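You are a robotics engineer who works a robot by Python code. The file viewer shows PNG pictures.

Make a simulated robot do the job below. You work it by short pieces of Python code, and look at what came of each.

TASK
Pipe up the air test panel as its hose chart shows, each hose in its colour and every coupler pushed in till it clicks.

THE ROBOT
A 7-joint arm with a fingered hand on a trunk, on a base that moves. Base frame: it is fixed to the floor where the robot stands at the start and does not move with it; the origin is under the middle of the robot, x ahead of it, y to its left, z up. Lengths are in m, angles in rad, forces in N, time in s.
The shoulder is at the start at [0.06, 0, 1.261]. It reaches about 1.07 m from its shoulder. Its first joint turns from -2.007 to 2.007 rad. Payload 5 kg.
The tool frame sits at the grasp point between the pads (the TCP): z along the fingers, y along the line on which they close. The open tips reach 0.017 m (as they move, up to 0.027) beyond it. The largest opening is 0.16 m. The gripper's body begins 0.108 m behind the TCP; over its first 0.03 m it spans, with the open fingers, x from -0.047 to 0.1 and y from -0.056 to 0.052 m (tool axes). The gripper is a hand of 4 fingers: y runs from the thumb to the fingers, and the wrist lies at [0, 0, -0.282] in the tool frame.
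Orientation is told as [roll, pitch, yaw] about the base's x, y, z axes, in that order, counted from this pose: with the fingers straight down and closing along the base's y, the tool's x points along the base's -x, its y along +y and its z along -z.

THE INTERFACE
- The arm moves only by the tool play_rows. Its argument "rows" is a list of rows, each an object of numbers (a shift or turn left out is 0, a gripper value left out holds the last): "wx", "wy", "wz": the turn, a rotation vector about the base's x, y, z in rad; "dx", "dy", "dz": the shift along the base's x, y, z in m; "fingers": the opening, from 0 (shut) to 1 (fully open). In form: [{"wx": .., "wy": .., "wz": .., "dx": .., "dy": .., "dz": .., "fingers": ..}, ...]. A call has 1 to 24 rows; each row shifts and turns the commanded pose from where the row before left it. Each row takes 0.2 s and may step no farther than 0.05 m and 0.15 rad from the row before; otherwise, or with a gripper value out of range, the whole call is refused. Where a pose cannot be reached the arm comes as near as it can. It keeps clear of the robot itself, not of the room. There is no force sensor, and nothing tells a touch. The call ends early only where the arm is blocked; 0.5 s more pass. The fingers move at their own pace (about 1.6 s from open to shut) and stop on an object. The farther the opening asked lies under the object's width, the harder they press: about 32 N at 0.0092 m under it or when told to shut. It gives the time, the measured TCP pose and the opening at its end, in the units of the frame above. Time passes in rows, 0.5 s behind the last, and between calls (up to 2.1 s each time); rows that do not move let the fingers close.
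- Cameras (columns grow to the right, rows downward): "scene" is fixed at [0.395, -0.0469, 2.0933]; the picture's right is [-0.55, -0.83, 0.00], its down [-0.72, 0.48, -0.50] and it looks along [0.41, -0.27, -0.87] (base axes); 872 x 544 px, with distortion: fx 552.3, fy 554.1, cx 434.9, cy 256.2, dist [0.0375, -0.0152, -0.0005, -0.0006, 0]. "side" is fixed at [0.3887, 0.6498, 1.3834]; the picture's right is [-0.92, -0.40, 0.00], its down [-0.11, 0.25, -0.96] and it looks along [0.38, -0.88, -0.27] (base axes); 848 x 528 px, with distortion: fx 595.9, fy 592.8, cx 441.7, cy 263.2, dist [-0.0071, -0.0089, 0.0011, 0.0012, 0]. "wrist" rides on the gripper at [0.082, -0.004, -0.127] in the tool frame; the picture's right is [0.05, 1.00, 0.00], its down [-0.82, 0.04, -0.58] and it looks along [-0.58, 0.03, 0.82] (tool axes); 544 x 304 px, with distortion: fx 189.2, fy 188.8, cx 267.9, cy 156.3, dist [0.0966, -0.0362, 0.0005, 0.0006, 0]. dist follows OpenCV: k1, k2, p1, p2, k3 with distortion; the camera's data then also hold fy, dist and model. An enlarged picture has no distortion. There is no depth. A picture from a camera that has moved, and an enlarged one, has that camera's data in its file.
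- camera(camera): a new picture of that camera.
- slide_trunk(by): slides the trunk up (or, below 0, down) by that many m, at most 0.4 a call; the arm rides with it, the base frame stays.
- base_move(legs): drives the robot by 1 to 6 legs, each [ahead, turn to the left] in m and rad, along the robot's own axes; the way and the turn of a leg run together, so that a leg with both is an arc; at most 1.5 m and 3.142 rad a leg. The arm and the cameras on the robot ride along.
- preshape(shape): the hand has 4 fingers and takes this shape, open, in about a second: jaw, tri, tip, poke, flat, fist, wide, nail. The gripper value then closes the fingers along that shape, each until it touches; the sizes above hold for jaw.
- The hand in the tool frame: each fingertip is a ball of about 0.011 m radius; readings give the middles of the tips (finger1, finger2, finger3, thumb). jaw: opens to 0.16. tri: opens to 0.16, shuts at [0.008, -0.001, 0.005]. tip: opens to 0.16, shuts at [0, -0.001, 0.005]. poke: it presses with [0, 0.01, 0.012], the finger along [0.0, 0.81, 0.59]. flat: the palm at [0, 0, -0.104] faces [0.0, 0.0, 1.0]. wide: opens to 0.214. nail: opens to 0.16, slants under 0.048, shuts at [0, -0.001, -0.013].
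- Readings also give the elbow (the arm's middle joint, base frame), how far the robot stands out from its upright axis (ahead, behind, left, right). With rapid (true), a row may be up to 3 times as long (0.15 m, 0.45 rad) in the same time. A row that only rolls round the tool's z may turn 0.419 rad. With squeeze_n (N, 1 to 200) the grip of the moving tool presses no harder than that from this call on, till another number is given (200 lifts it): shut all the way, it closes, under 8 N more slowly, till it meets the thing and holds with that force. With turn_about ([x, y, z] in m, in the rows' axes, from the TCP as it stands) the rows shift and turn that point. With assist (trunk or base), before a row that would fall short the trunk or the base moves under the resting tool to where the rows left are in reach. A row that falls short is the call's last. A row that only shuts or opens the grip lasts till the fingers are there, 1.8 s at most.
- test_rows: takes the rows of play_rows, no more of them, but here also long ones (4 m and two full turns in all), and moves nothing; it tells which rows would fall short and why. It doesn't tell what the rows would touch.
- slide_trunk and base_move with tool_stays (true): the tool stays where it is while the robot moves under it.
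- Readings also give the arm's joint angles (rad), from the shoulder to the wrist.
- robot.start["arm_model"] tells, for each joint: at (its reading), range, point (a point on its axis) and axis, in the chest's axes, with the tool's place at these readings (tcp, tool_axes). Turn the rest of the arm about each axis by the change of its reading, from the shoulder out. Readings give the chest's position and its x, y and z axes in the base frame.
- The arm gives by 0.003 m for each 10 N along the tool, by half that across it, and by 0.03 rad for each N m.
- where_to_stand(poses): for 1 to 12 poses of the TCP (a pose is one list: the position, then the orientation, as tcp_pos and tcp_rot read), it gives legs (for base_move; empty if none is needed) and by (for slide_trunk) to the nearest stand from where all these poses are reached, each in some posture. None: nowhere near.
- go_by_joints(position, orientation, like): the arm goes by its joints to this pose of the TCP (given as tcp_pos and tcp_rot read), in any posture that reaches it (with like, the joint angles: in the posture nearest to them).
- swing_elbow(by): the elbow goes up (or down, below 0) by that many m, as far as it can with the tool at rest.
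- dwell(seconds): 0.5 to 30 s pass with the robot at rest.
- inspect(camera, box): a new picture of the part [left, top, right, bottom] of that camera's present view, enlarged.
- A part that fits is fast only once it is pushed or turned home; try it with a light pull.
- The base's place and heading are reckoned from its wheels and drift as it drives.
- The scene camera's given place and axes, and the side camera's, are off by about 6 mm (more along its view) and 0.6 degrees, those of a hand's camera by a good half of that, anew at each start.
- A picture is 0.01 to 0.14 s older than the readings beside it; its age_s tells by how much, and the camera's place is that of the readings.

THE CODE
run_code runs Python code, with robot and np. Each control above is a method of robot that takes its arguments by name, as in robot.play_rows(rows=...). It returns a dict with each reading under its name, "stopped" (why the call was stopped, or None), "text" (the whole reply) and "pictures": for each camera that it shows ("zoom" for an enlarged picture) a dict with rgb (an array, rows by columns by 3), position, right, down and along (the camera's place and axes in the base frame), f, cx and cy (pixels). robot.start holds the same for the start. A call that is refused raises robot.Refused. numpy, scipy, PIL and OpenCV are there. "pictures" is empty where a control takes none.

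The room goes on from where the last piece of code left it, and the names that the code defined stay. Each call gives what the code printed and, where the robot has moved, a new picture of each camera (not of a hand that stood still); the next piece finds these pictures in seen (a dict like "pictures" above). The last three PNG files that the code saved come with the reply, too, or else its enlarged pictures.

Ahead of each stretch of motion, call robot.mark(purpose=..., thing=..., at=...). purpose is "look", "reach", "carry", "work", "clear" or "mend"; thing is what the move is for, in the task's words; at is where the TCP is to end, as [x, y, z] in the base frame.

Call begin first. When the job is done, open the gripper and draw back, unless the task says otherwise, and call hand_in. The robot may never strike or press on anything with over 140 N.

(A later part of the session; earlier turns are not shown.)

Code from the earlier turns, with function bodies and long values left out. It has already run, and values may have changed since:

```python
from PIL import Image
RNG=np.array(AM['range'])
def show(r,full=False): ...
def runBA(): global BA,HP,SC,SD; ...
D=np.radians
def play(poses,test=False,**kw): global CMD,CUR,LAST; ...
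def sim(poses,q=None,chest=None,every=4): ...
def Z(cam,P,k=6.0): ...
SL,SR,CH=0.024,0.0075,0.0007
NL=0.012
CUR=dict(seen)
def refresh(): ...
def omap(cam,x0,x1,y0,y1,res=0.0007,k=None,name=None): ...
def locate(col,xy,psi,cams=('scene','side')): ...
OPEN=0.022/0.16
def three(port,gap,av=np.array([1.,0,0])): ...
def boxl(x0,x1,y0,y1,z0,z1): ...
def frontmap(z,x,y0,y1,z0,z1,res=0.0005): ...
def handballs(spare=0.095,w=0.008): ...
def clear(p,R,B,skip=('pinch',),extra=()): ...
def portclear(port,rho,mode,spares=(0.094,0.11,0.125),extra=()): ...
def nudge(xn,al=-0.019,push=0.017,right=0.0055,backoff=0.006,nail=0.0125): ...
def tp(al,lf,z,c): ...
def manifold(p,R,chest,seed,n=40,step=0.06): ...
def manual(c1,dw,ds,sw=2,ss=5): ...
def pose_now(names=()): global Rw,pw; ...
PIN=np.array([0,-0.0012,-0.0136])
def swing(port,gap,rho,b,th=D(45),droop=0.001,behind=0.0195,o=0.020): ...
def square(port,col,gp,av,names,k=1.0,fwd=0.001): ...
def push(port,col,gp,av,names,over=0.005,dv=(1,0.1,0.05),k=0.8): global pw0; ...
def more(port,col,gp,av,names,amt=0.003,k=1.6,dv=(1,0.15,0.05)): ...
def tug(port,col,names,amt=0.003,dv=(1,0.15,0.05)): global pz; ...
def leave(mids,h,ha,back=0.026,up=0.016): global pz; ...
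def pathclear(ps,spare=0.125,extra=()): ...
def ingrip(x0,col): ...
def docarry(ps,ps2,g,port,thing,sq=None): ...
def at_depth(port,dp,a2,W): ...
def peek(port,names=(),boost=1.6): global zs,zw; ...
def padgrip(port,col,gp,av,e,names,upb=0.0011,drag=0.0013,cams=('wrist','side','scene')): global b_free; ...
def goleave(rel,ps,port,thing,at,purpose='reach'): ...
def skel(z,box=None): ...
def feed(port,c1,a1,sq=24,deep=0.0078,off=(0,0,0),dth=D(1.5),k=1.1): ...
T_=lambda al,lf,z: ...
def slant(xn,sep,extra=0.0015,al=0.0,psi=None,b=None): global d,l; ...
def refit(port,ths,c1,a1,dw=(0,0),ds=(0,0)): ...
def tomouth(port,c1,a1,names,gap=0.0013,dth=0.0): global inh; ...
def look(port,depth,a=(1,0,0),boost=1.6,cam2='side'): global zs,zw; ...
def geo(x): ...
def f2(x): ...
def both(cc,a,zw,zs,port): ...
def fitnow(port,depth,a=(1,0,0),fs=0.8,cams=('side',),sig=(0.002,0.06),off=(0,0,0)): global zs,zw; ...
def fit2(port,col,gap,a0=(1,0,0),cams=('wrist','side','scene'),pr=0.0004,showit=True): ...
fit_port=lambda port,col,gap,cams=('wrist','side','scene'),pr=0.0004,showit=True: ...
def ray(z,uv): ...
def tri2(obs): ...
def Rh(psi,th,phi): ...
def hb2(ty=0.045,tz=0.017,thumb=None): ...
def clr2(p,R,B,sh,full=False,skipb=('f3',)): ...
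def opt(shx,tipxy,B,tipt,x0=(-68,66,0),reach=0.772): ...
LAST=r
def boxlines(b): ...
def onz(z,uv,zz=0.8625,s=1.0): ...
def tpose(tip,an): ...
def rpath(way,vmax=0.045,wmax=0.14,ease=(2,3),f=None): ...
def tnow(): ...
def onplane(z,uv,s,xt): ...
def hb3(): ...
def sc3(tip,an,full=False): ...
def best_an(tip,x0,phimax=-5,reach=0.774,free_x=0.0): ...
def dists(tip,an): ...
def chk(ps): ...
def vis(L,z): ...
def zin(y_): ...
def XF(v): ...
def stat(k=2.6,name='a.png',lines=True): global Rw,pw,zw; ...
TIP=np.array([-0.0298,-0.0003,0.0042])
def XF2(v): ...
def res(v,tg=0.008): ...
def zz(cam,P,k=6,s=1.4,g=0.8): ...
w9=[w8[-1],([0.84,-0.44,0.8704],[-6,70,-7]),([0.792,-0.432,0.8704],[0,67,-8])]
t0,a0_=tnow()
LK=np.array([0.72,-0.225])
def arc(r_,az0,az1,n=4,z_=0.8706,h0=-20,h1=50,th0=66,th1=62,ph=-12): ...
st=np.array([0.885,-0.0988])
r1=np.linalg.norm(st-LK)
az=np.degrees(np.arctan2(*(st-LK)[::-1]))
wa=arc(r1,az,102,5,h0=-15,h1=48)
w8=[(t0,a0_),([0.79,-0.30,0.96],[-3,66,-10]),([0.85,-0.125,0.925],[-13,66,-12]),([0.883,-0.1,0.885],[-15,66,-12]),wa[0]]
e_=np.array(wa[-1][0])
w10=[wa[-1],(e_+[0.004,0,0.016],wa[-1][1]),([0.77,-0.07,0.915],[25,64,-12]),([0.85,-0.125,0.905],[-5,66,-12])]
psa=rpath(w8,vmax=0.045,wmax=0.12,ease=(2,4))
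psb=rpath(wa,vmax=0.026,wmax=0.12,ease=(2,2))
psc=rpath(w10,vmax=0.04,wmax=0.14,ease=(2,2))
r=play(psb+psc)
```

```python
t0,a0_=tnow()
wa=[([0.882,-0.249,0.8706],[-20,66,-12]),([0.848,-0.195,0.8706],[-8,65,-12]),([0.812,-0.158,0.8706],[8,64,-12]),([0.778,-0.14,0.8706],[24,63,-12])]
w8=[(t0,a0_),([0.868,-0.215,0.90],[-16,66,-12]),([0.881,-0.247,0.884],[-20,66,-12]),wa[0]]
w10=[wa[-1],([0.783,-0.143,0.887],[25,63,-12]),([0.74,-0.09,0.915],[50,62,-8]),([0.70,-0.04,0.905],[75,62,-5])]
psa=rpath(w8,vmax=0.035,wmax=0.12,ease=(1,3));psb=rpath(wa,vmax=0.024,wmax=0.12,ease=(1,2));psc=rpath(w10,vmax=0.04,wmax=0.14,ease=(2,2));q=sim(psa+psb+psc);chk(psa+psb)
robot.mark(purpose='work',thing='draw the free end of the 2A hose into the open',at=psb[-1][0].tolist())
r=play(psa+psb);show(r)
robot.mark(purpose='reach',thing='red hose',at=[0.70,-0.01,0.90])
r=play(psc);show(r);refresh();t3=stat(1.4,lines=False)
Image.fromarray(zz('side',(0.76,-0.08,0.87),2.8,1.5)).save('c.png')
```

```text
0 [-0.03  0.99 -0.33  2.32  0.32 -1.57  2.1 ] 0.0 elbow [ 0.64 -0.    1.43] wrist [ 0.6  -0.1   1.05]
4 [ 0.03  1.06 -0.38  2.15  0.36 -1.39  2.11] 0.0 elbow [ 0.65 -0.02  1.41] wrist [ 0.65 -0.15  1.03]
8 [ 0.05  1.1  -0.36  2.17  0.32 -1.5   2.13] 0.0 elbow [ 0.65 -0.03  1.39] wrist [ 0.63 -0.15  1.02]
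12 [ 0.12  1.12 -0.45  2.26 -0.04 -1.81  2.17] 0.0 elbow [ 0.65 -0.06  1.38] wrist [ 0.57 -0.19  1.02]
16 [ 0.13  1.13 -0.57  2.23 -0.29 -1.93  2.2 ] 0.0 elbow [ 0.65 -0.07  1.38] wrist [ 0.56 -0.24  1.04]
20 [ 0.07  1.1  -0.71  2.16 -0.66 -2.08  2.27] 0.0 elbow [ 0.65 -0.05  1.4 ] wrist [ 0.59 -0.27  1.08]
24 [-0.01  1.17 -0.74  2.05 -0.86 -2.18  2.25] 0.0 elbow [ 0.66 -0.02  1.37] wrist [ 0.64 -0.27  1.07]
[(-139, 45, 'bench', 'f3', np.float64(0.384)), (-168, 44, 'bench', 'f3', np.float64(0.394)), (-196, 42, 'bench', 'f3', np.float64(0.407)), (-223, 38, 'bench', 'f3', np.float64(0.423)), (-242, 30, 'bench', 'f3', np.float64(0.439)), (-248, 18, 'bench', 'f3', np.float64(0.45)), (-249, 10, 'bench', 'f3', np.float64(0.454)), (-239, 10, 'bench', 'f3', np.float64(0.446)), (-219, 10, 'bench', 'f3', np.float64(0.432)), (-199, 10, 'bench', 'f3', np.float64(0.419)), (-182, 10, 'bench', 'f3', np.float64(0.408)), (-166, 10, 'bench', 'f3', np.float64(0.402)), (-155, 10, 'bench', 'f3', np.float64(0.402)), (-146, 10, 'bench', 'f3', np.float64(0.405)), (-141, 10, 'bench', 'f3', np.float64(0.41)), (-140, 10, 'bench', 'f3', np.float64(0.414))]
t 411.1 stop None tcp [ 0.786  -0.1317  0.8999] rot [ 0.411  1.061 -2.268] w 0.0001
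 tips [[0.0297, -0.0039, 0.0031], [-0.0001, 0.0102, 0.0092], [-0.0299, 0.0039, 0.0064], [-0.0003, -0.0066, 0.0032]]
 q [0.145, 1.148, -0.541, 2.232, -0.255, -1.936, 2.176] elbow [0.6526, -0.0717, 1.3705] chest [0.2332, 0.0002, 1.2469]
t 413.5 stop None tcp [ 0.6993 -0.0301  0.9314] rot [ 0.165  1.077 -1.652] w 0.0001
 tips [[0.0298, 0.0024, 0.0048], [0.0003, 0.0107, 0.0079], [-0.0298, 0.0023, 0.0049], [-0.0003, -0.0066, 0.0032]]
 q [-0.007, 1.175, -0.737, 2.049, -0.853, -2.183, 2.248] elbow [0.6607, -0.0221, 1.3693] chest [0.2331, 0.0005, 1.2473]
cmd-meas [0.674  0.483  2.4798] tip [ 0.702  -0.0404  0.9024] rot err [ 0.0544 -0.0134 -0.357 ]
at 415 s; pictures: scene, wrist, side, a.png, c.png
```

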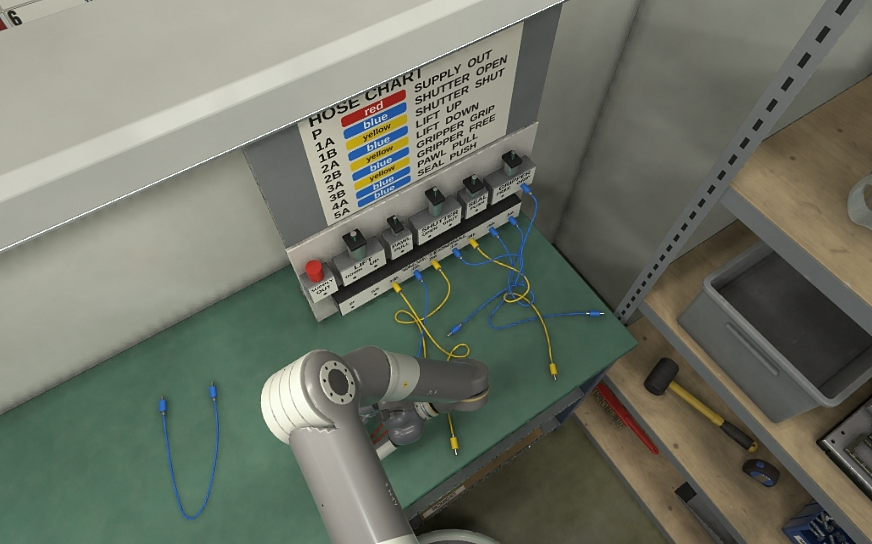

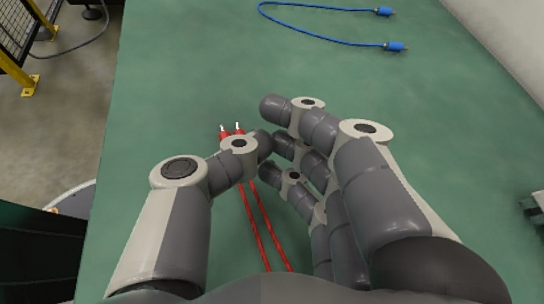

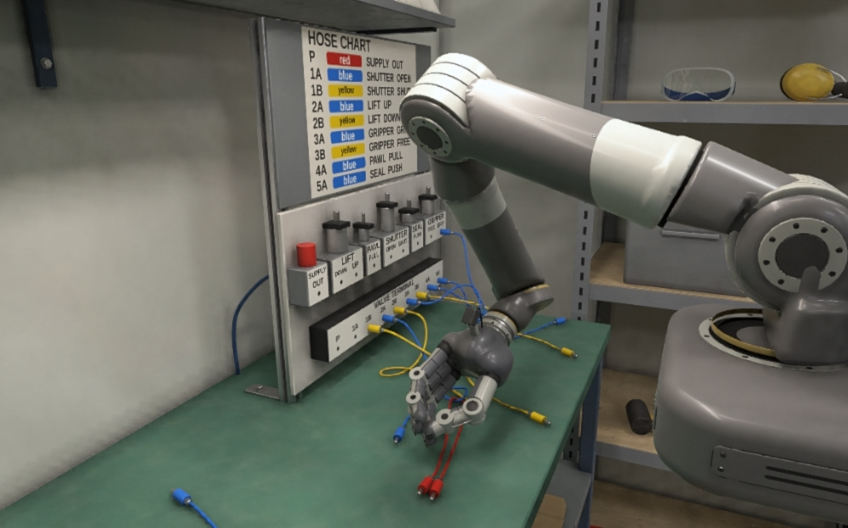

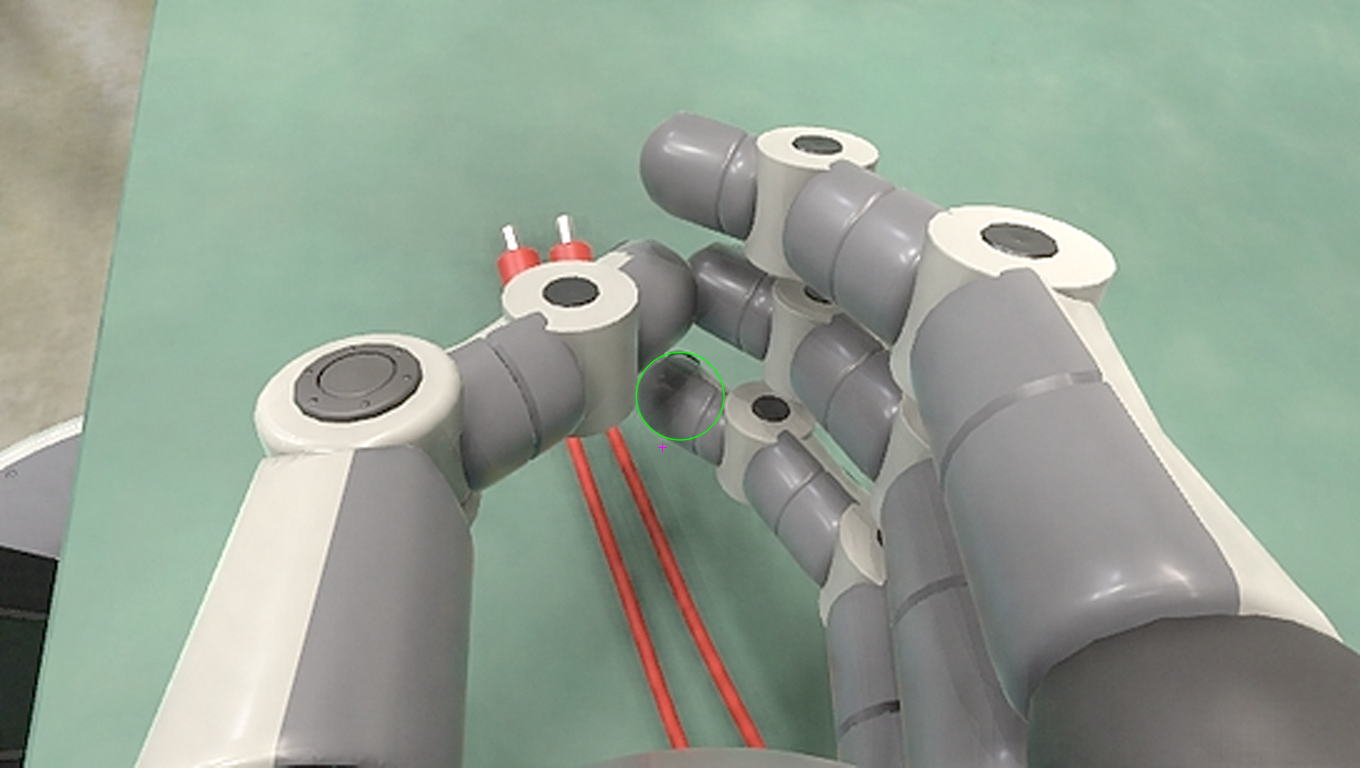

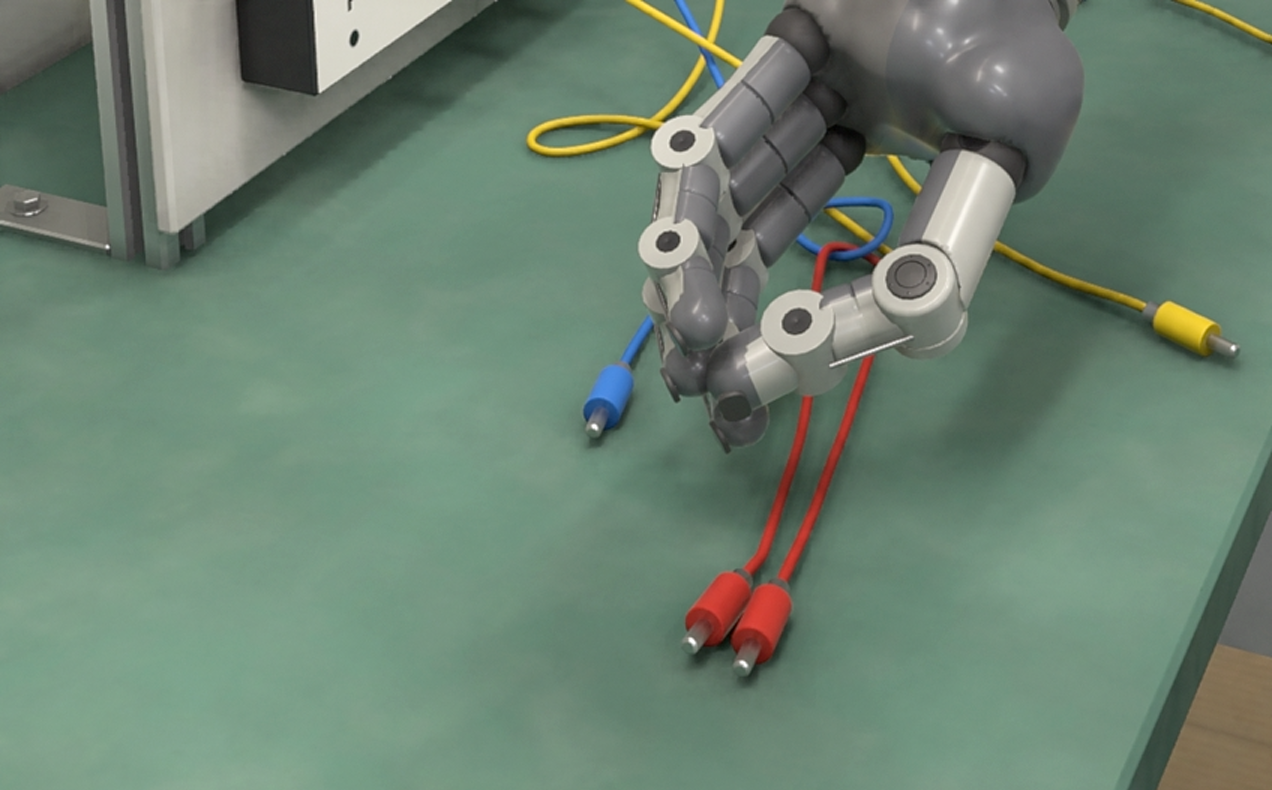

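```python
import inspect
print(PIN,TIP,OPEN,SL,NL,{k:np.round(v,4).tolist() for k,v in HP.items()})
refresh()
im=omap('scene',0.5,1.1,-0.75,0.45,0.001,name='a.png')
Image.fromarray(CUR['side']['rgb']).save('b.png')
Image.fromarray(CUR['wrist']['rgb']).save('c.png')
```

```text
[ 0.     -0.0012 -0.0136] [-0.0298 -0.0003  0.0042] 0.13749999999999998 0.024 0.012 {'P': [0.9477, -0.1836, 0.9442], '1A': [0.9478, -0.2436, 0.9442], '1B': [0.9479, -0.2935, 0.9442], '2A': [0.9479, -0.3534, 0.9442], '2B': [0.948, -0.4033, 0.9442], '3A': [0.948, -0.4633, 0.9442], '3B': [0.9481, -0.5133, 0.9442], '4A': [0.9482, -0.5733, 0.9442], '5A': [0.9482, -0.6333, 0.9442], 'OUT': [0.9478, -0.1366, 1.0639], 'DOWN': [0.9479, -0.2054, 1.0639], 'UP': [0.9479, -0.2564, 1.0639], 'PULL': [0.948, -0.3233, 1.0639], 'OPEN': [0.9481, -0.3932, 1.0639], 'SHUT': [0.9481, -0.4482, 1.0639], 'PUSH': [0.9482, -0.5202, 1.0639], 'FREE': [0.9483, -0.5933, 1.0639], 'GRIP': [0.9483, -0.6512, 1.0639], 'Rf': [1.073, -0.0194, 0.8675], 'Rn': [1.0373, -0.0199, 0.8675], 'BLf': [0.9794, -0.0665, 0.8675], 'BLn': [0.9456, -0.0714, 0.8675], 'YLf': [0.829, 0.0316, 0.8675], 'YLn': [0.7973, 0.0195, 0.8675], 'YCf': [0.7274, -0.128, 0.8675], 'YCn': [0.6951, -0.1186, 0.8675], 'BFf': [0.6287, -0.0429, 0.8675], 'BFn': [0.5929, -0.0368, 0.8675], 'BCl': [0.8173, -0.2471, 0.8675], 'BCr': [0.81, -0.2795, 0.8675], 'YRl': [0.5897, -0.5043, 0.8675], 'YRr': [0.6063, -0.5385, 0.8675], 'BRf': [0.7054, -0.6561, 0.8675], 'BRn': [0.6754, -0.6429, 0.8675]}
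at 418 s; pictures: a.png, b.png, c.png
```

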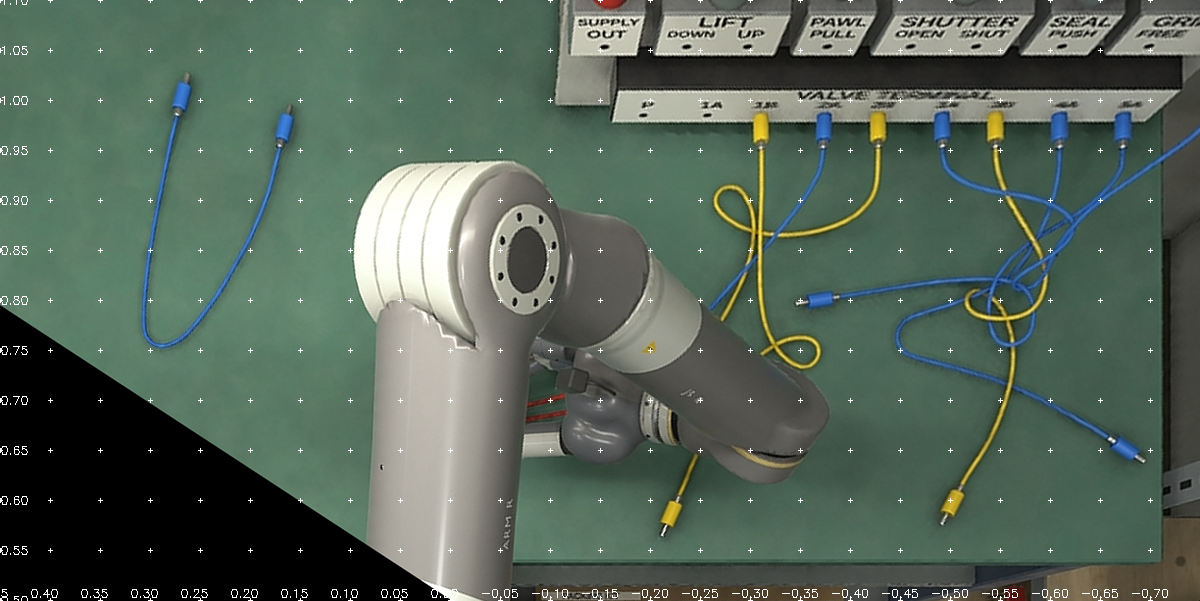

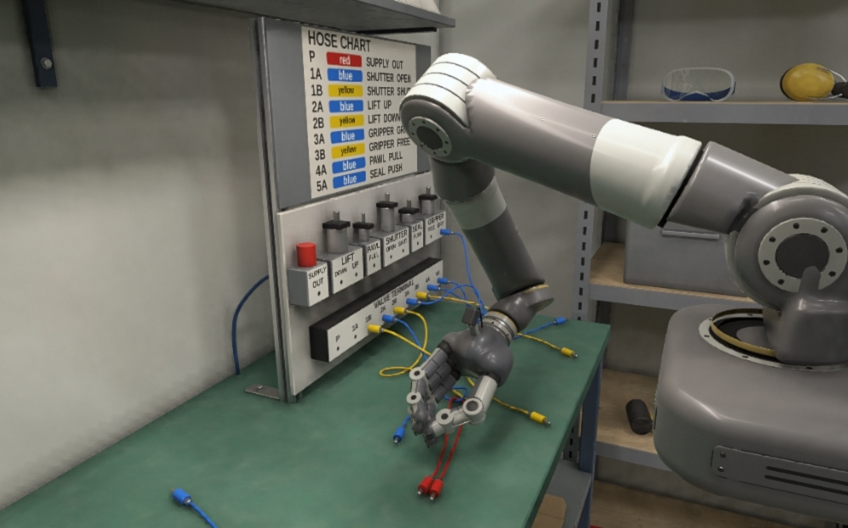

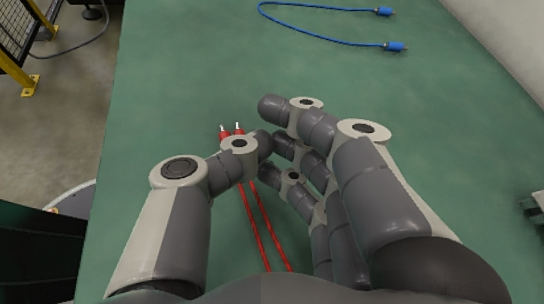

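```python
im1=omap('side',0.60,0.82,-0.16,0.08,0.0003)
im2=omap('wrist',0.60,0.82,-0.16,0.08,0.0003)
Image.fromarray(im1).save('a.png');Image.fromarray(im2).save('b.png')
print(tnow(),LAST['joint angles'],LAST['fingertips'])
```

```text
(array([ 0.7  , -0.04 ,  0.905]), array([75., 62., -5.])) [-0.007, 1.175, -0.737, 2.049, -0.853, -2.183, 2.248] [[0.0298, 0.0024, 0.0048], [0.0003, 0.0107, 0.0079], [-0.0298, 0.0023, 0.0049], [-0.0003, -0.0066, 0.0032]]
at 421 s; pictures: a.png, b.png
```

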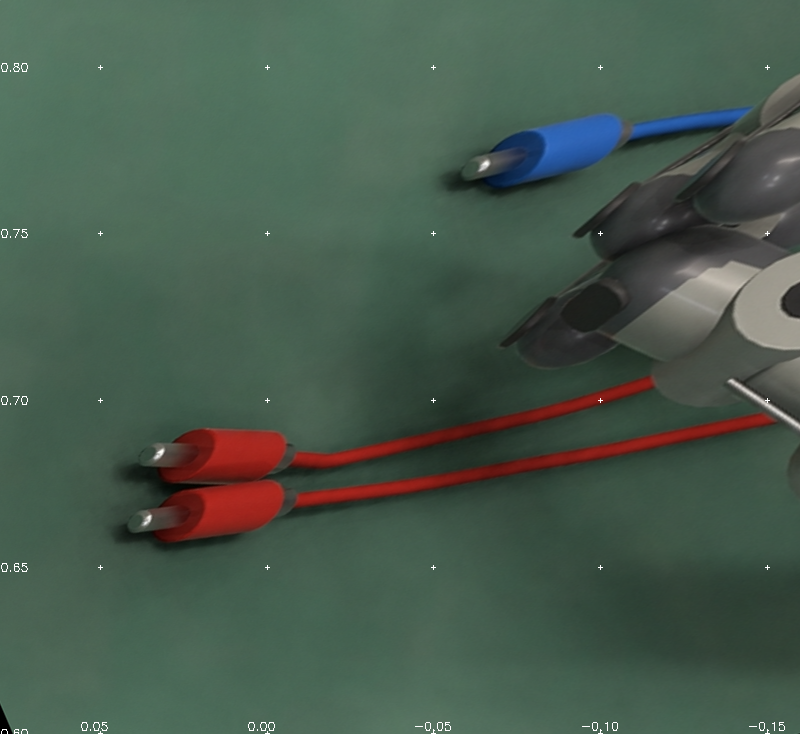

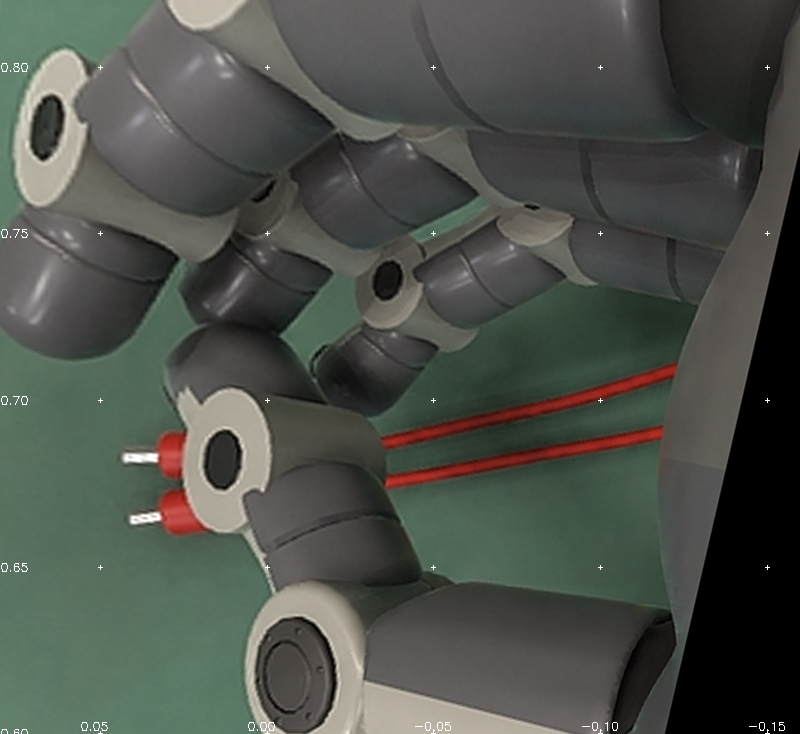

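```python
t0,an0=tnow()
print(RNG)
ps=rpath([(t0,an0),([0.679,-0.036,0.886],[86,62,-5])],vmax=0.02,wmax=0.1,ease=(1,2))
sim(ps,every=1)
ps2=rpath([([0.679,-0.036,0.886],[86,62,-5]),([0.679,-0.036,0.876],[86,62,-5]),([0.686,-0.035,0.873],[86,62,-5]),([0.742,-0.022,0.873],[84,62,-5])],vmax=0.012,ease=(1,2))
sim(ps+ps2);play(ps+ps2,test=True)
for t in LAST['fingertips']: print(ps2[-1][0]+ps2[-1][1]@np.array(t))
```

```text
[[-1.9548  1.9548]
 [-0.3142  2.7053]
 [-2.5656  2.5656]
 [ 0.3     2.5656]
 [-2.8623  2.8623]
 [-2.8623  2.8623]
 [-3.002   3.002 ]]
0 [-0.01  1.18 -0.74  2.03 -0.87 -2.2   2.24] 0.0 elbow [ 0.66 -0.02  1.37] wrist [ 0.64 -0.27  1.06]
1 [-0.02  1.21 -0.75  1.99 -0.9  -2.22  2.22] 0.0 elbow [ 0.67 -0.02  1.36] wrist [ 0.65 -0.27  1.05]
2 [-0.03  1.23 -0.75  1.97 -0.92 -2.23  2.21] 0.0 elbow [ 0.67 -0.02  1.35] wrist [ 0.66 -0.27  1.05]
3 [-0.03  1.24 -0.75  1.96 -0.93 -2.24  2.2 ] 0.0001 elbow [ 0.67 -0.01  1.34] wrist [ 0.66 -0.27  1.05]
0 [-0.01  1.18 -0.74  2.03 -0.87 -2.2   2.24] 0.0 elbow [ 0.66 -0.02  1.37] wrist [ 0.64 -0.27  1.06]
4 [-0.03  1.26 -0.75  1.95 -0.93 -2.23  2.2 ] 0.0 elbow [ 0.67 -0.01  1.34] wrist [ 0.66 -0.27  1.04]
8 [-0.03  1.26 -0.71  1.86 -0.91 -2.19  2.27] 0.0 elbow [ 0.67 -0.01  1.34] wrist [ 0.7  -0.27  1.03]
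11 [-0.03  1.25 -0.69  1.83 -0.89 -2.16  2.32] 0.0 elbow [ 0.67 -0.01  1.34] wrist [ 0.71 -0.26  1.03]
every row is in reach
fingertips at the last pose, as now bent (base frame): [[0.742, 0.005, 0.925], [0.753, -0.006, 0.897], [0.744, -0.023, 0.872], [0.735, -0.01, 0.899]]
[0.7425 0.0066 0.9253]
[ 0.7521 -0.0052  0.8986]
[ 0.7447 -0.0216  0.8729]
[ 0.7345 -0.0085  0.8989]
at 423 s; pictures: scene, wrist, side
```

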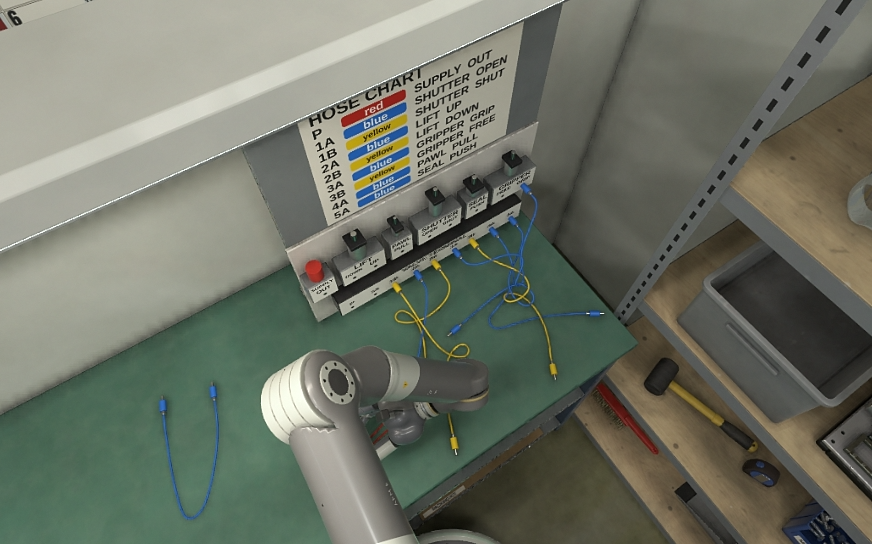

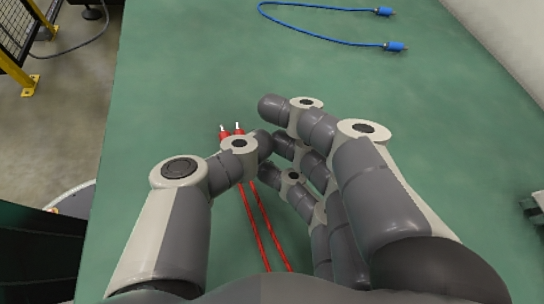

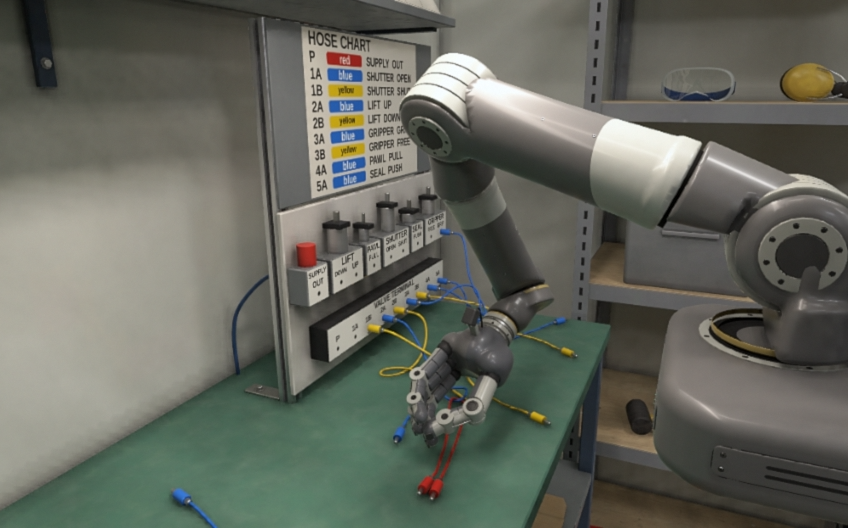

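```python
robot.mark(purpose='reach',thing='red hose',at=tpose([0.678,-0.036,0.877],[86,62,-5])[0].tolist())
ps=rpath([(t0,an0),([0.6785,-0.036,0.889],[84,62,-5]),([0.678,-0.036,0.881],[86,62,-5])],vmax=0.02,wmax=0.1,ease=(1,2))
r=play(ps);show(r);refresh();t3=stat(3.0,lines=False)
Image.fromarray(zz('side',t3,6)).save('b.png')
Image.fromarray(omap('wrist',0.63,0.76,-0.12,0.06,0.0002)).save('c.png')
```

```text
t 424.9 stop None tcp [ 0.6765 -0.0268  0.9073] rot [ 0.166  1.077 -1.455] w 0.0001
 tips [[0.0303, 0.0009, 0.0045], [0.0003, 0.0107, 0.0079], [-0.0303, 0.0017, 0.0035], [-0.0006, -0.0066, 0.0021]]
 q [-0.028, 1.262, -0.754, 1.955, -0.916, -2.246, 2.199] elbow [0.6709, -0.0173, 1.335] chest [0.2338, 0.0002, 1.2468]
cmd-meas [0.127  1.3926 2.3442] tip [ 0.6798 -0.0383  0.8787] rot err [ 0.0977 -0.0622 -0.1802]
at 428 s; pictures: scene, wrist, side, a.png, b.png, c.png
```

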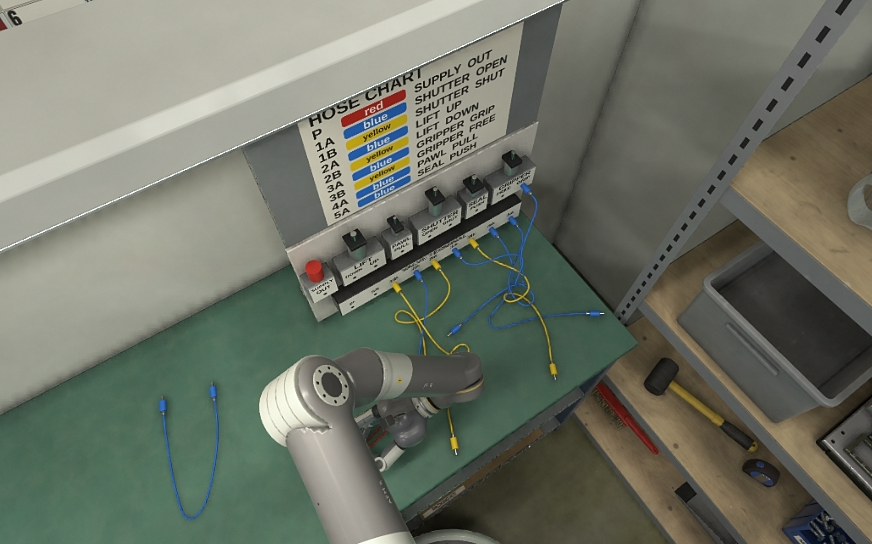

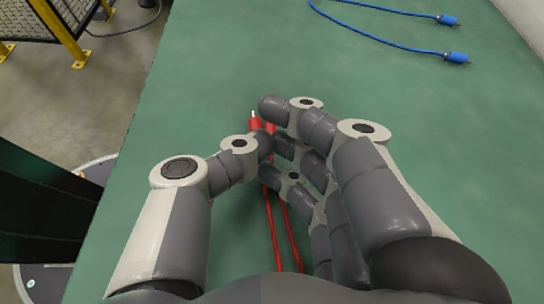

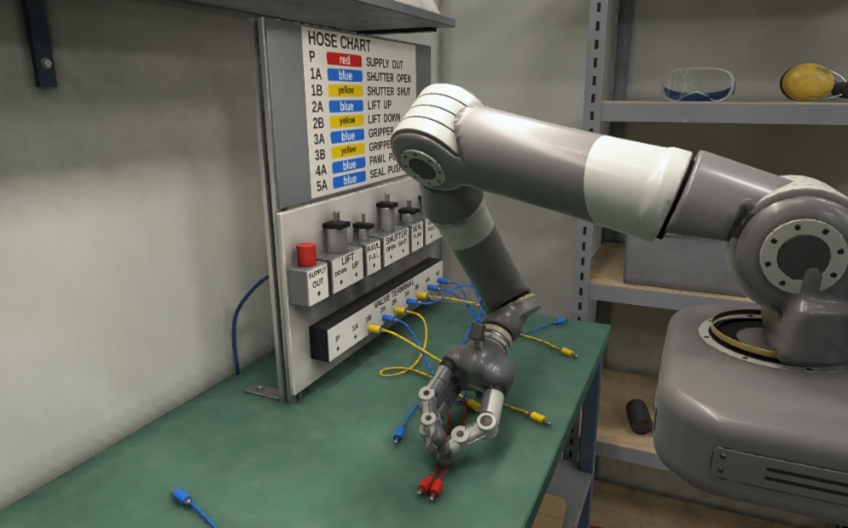

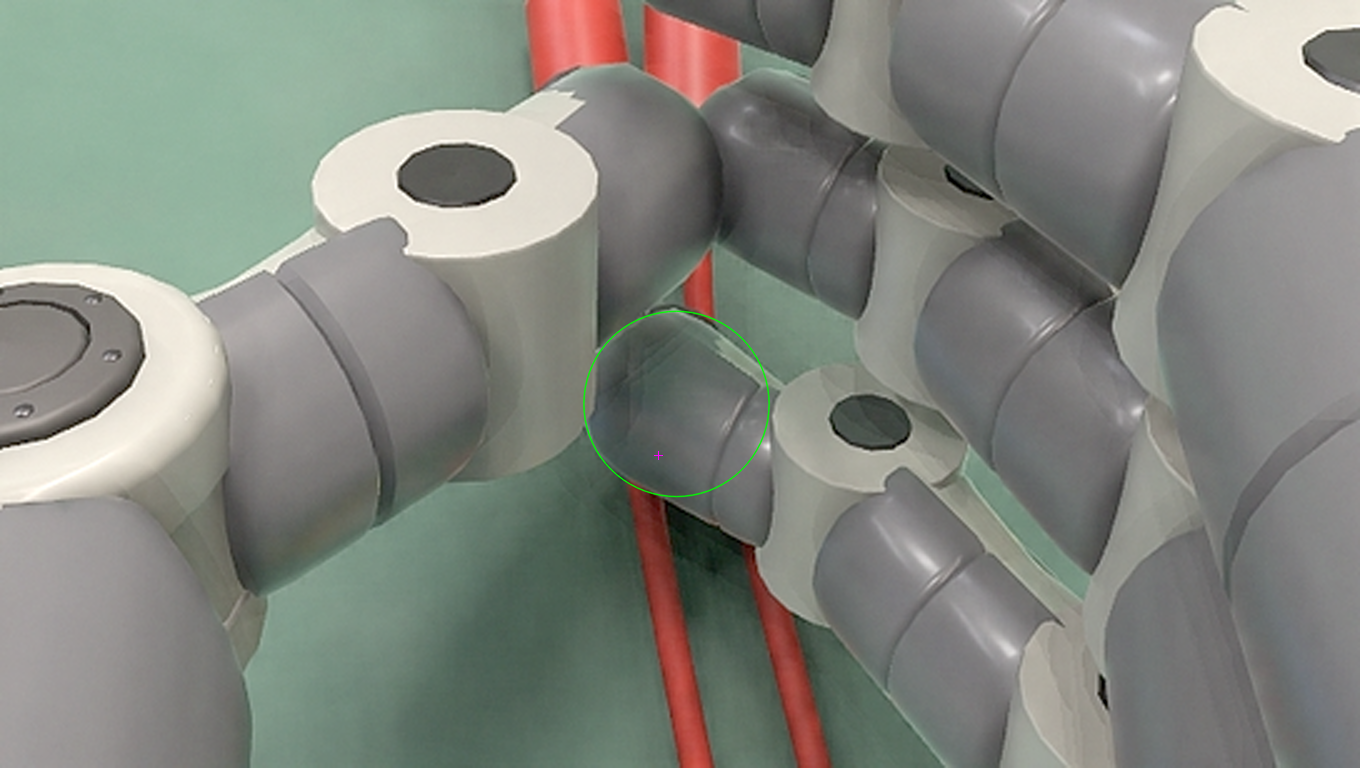

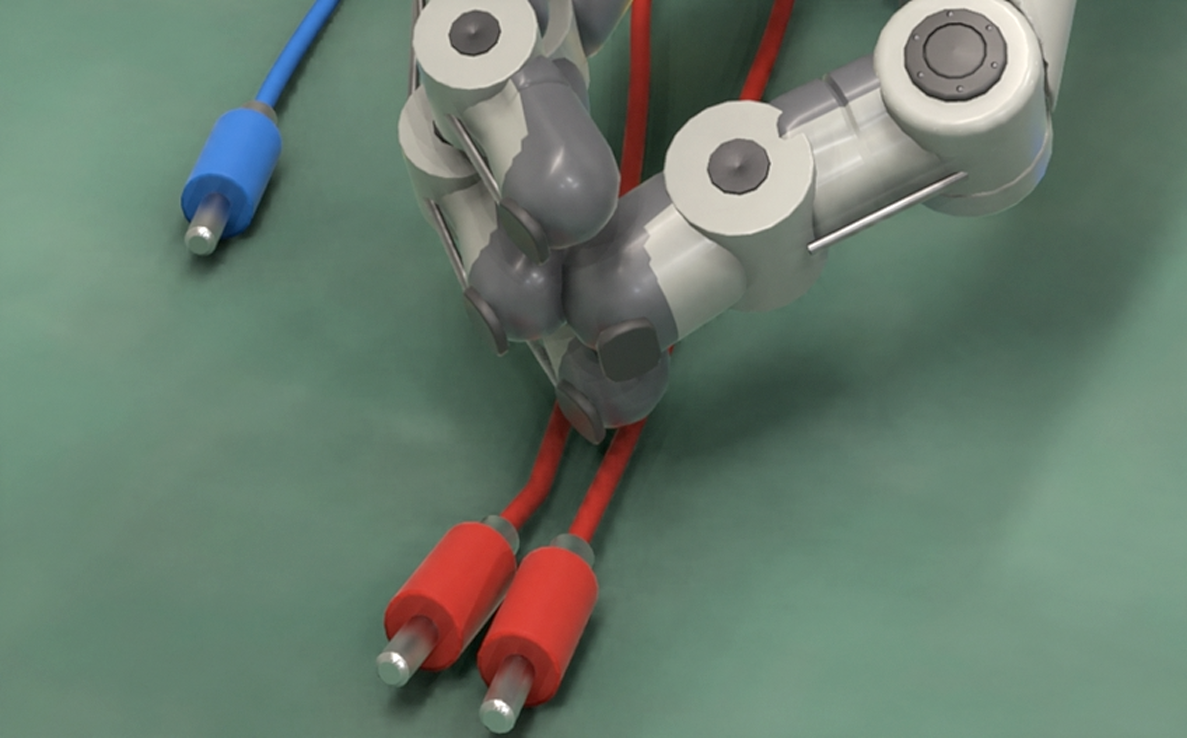

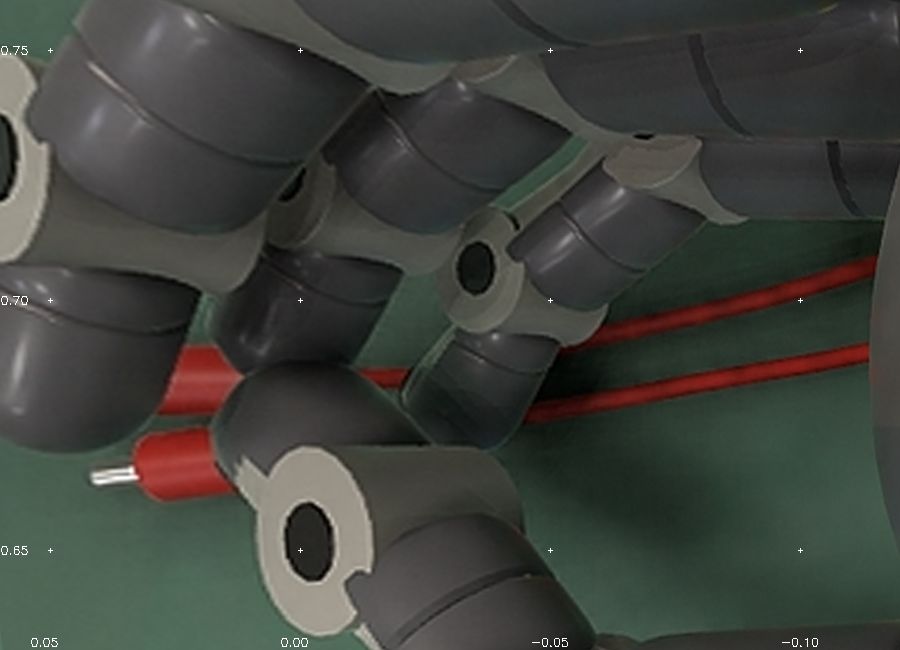

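```python
t0,an0=tnow();b3=t0-t3;print(b3)
an=[86,62,-5]
W=[np.array(p)+b3 for p in ([0.6818,-0.041,0.8750],[0.6835,-0.050,0.8725],[0.6855,-0.060,0.8706])]
robot.mark(purpose='work',thing='red hose: part its two couplers',at=tpose([0.743,-0.024,0.873],an)[0].tolist())
ps=rpath([(t0,an0)]+[(w,an) for w in W],vmax=0.008,wmax=0.1,ease=(1,1))
r=play(ps);show(r);refresh();t3=stat(3.0,lines=False)
Image.fromarray(zz('side',t3,6)).save('b.png')
```

```text
[-0.0018  0.0023  0.0023]
t 429.6 stop None tcp [ 0.6825 -0.0475  0.9002] rot [ 0.17   1.078 -1.452] w 0.0001
 tips [[0.0299, -0.0025, 0.0024], [0.0002, 0.0099, 0.0091], [-0.0303, -0.0021, 0.0042], [0.001, -0.0065, 0.0028]]
 q [0.024, 1.285, -0.745, 1.888, -0.934, -2.25, 2.217] elbow [0.6738, -0.0337, 1.327] chest [0.2336, 0.0003, 1.2469]
cmd-meas [-0.2113  0.1549  0.6123] tip [ 0.6822 -0.058   0.8717] rot err [ 0.1412 -0.2016 -0.1532]
at 432 s; pictures: scene, wrist, side, a.png, b.png
```

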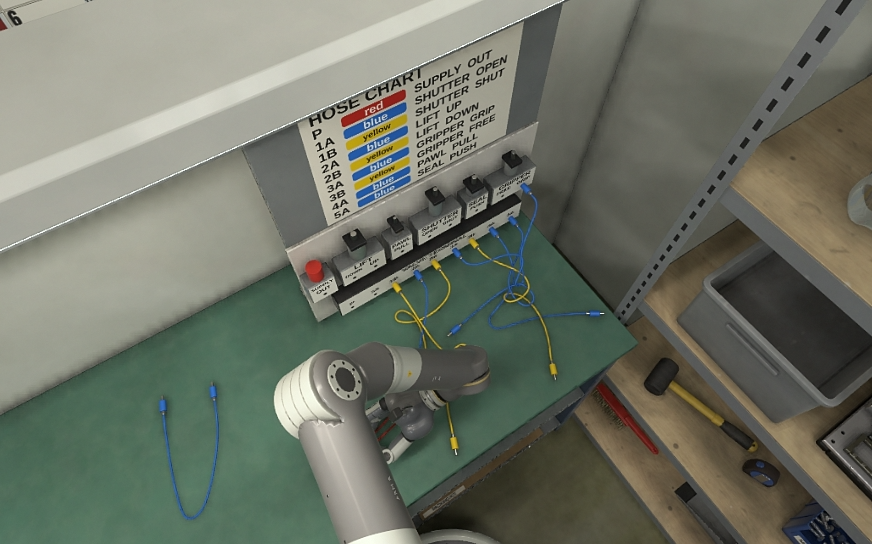

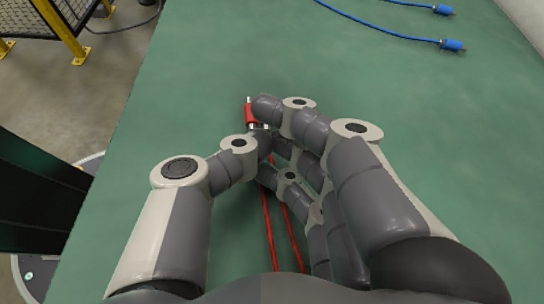

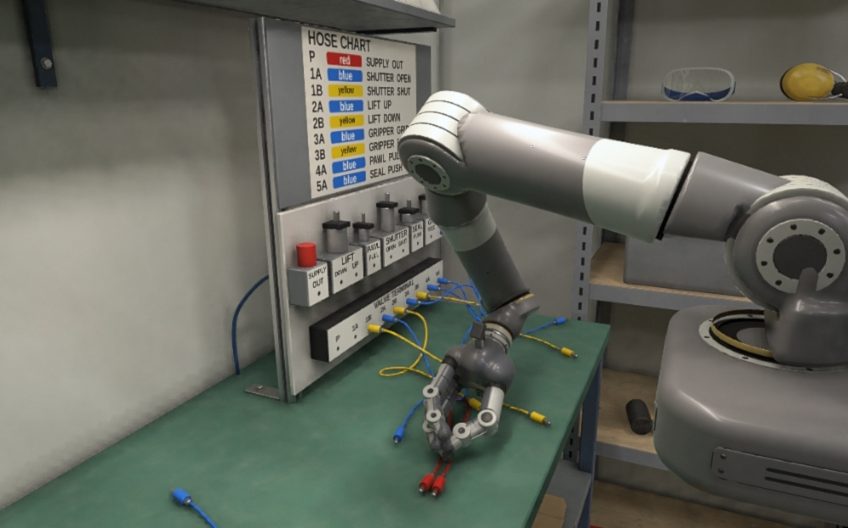

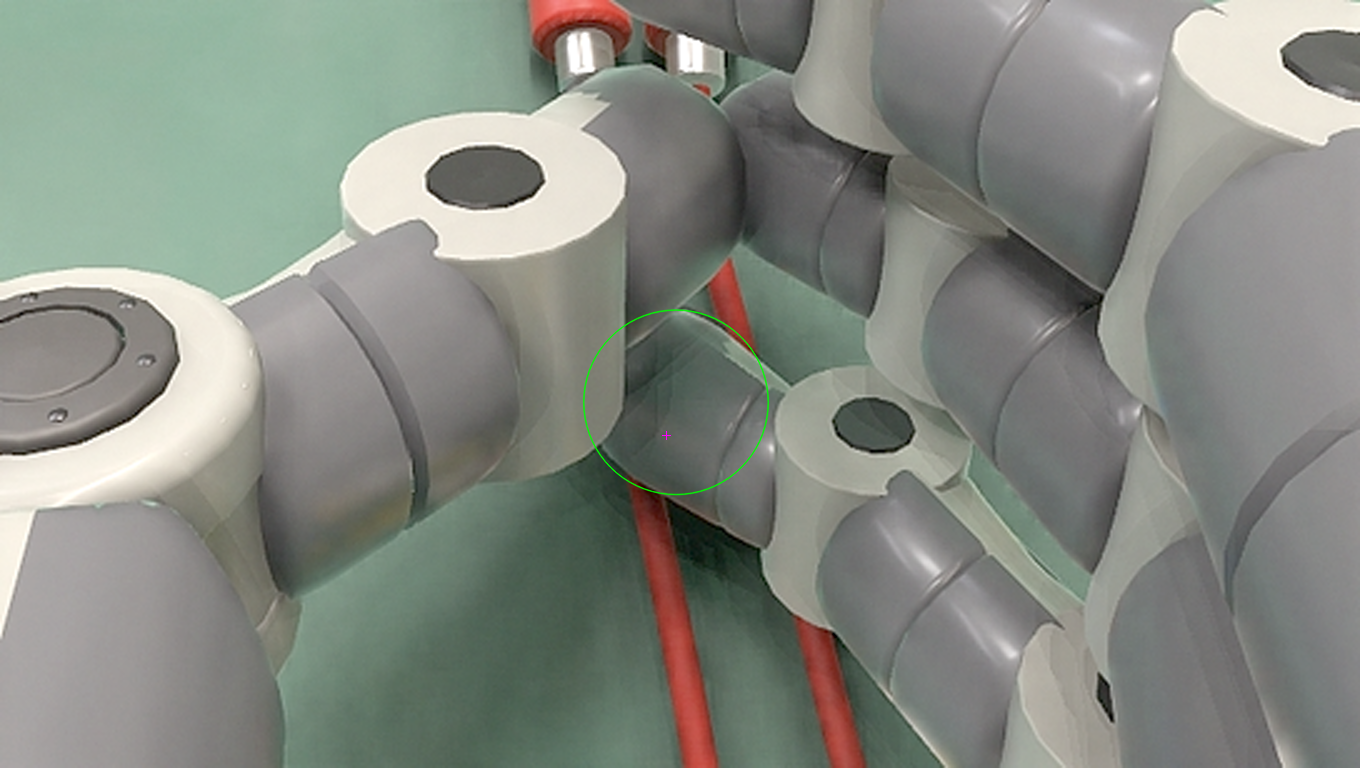

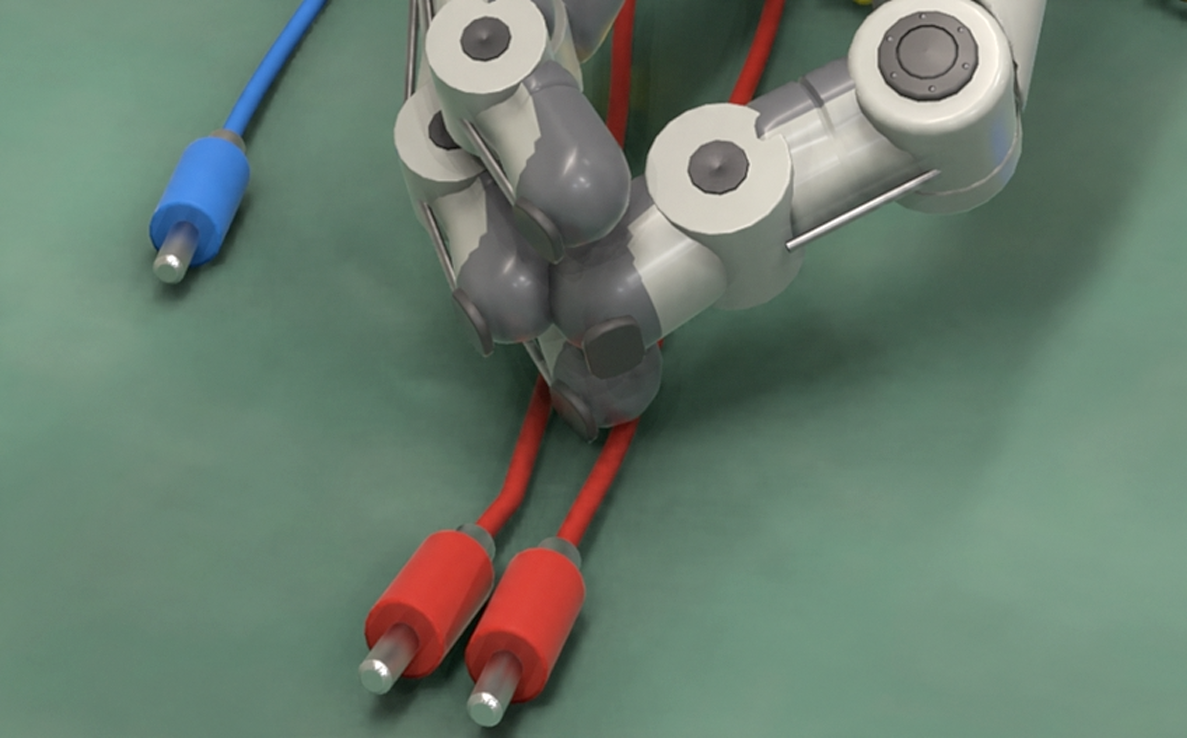

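```python
t0,an0=tnow()
W=[t0+[0.010,0.002,-0.0008],t0+[0.030,0.012,-0.001]]
ps=rpath([(t0,an0)]+[(w,an) for w in W],vmax=0.009,wmax=0.1,ease=(1,1))
r=play(ps);show(r);refresh();t3=stat(3.0,lines=False)
Image.fromarray(zz('side',t3,6)).save('b.png')
```

```text
t 435.0 stop None tcp [ 0.7099 -0.0377  0.8992] rot [ 0.161  1.075 -1.461] w 0.0001
 tips [[0.0299, -0.0025, 0.0024], [0.0002, 0.0099, 0.0091], [-0.0297, -0.0058, 0.0023], [0.001, -0.0065, 0.0028]]
 q [0.003, 1.276, -0.728, 1.84, -0.916, -2.229, 2.281] elbow [0.6713, -0.0261, 1.3303] chest [0.2327, 0.0001, 1.2458]
cmd-meas [2.2345 1.8609 0.6998] tip [ 0.7057 -0.0491  0.8718] rot err [-0.0822  0.097  -0.15  ]
at 437 s; pictures: scene, wrist, side, a.png, b.png
```

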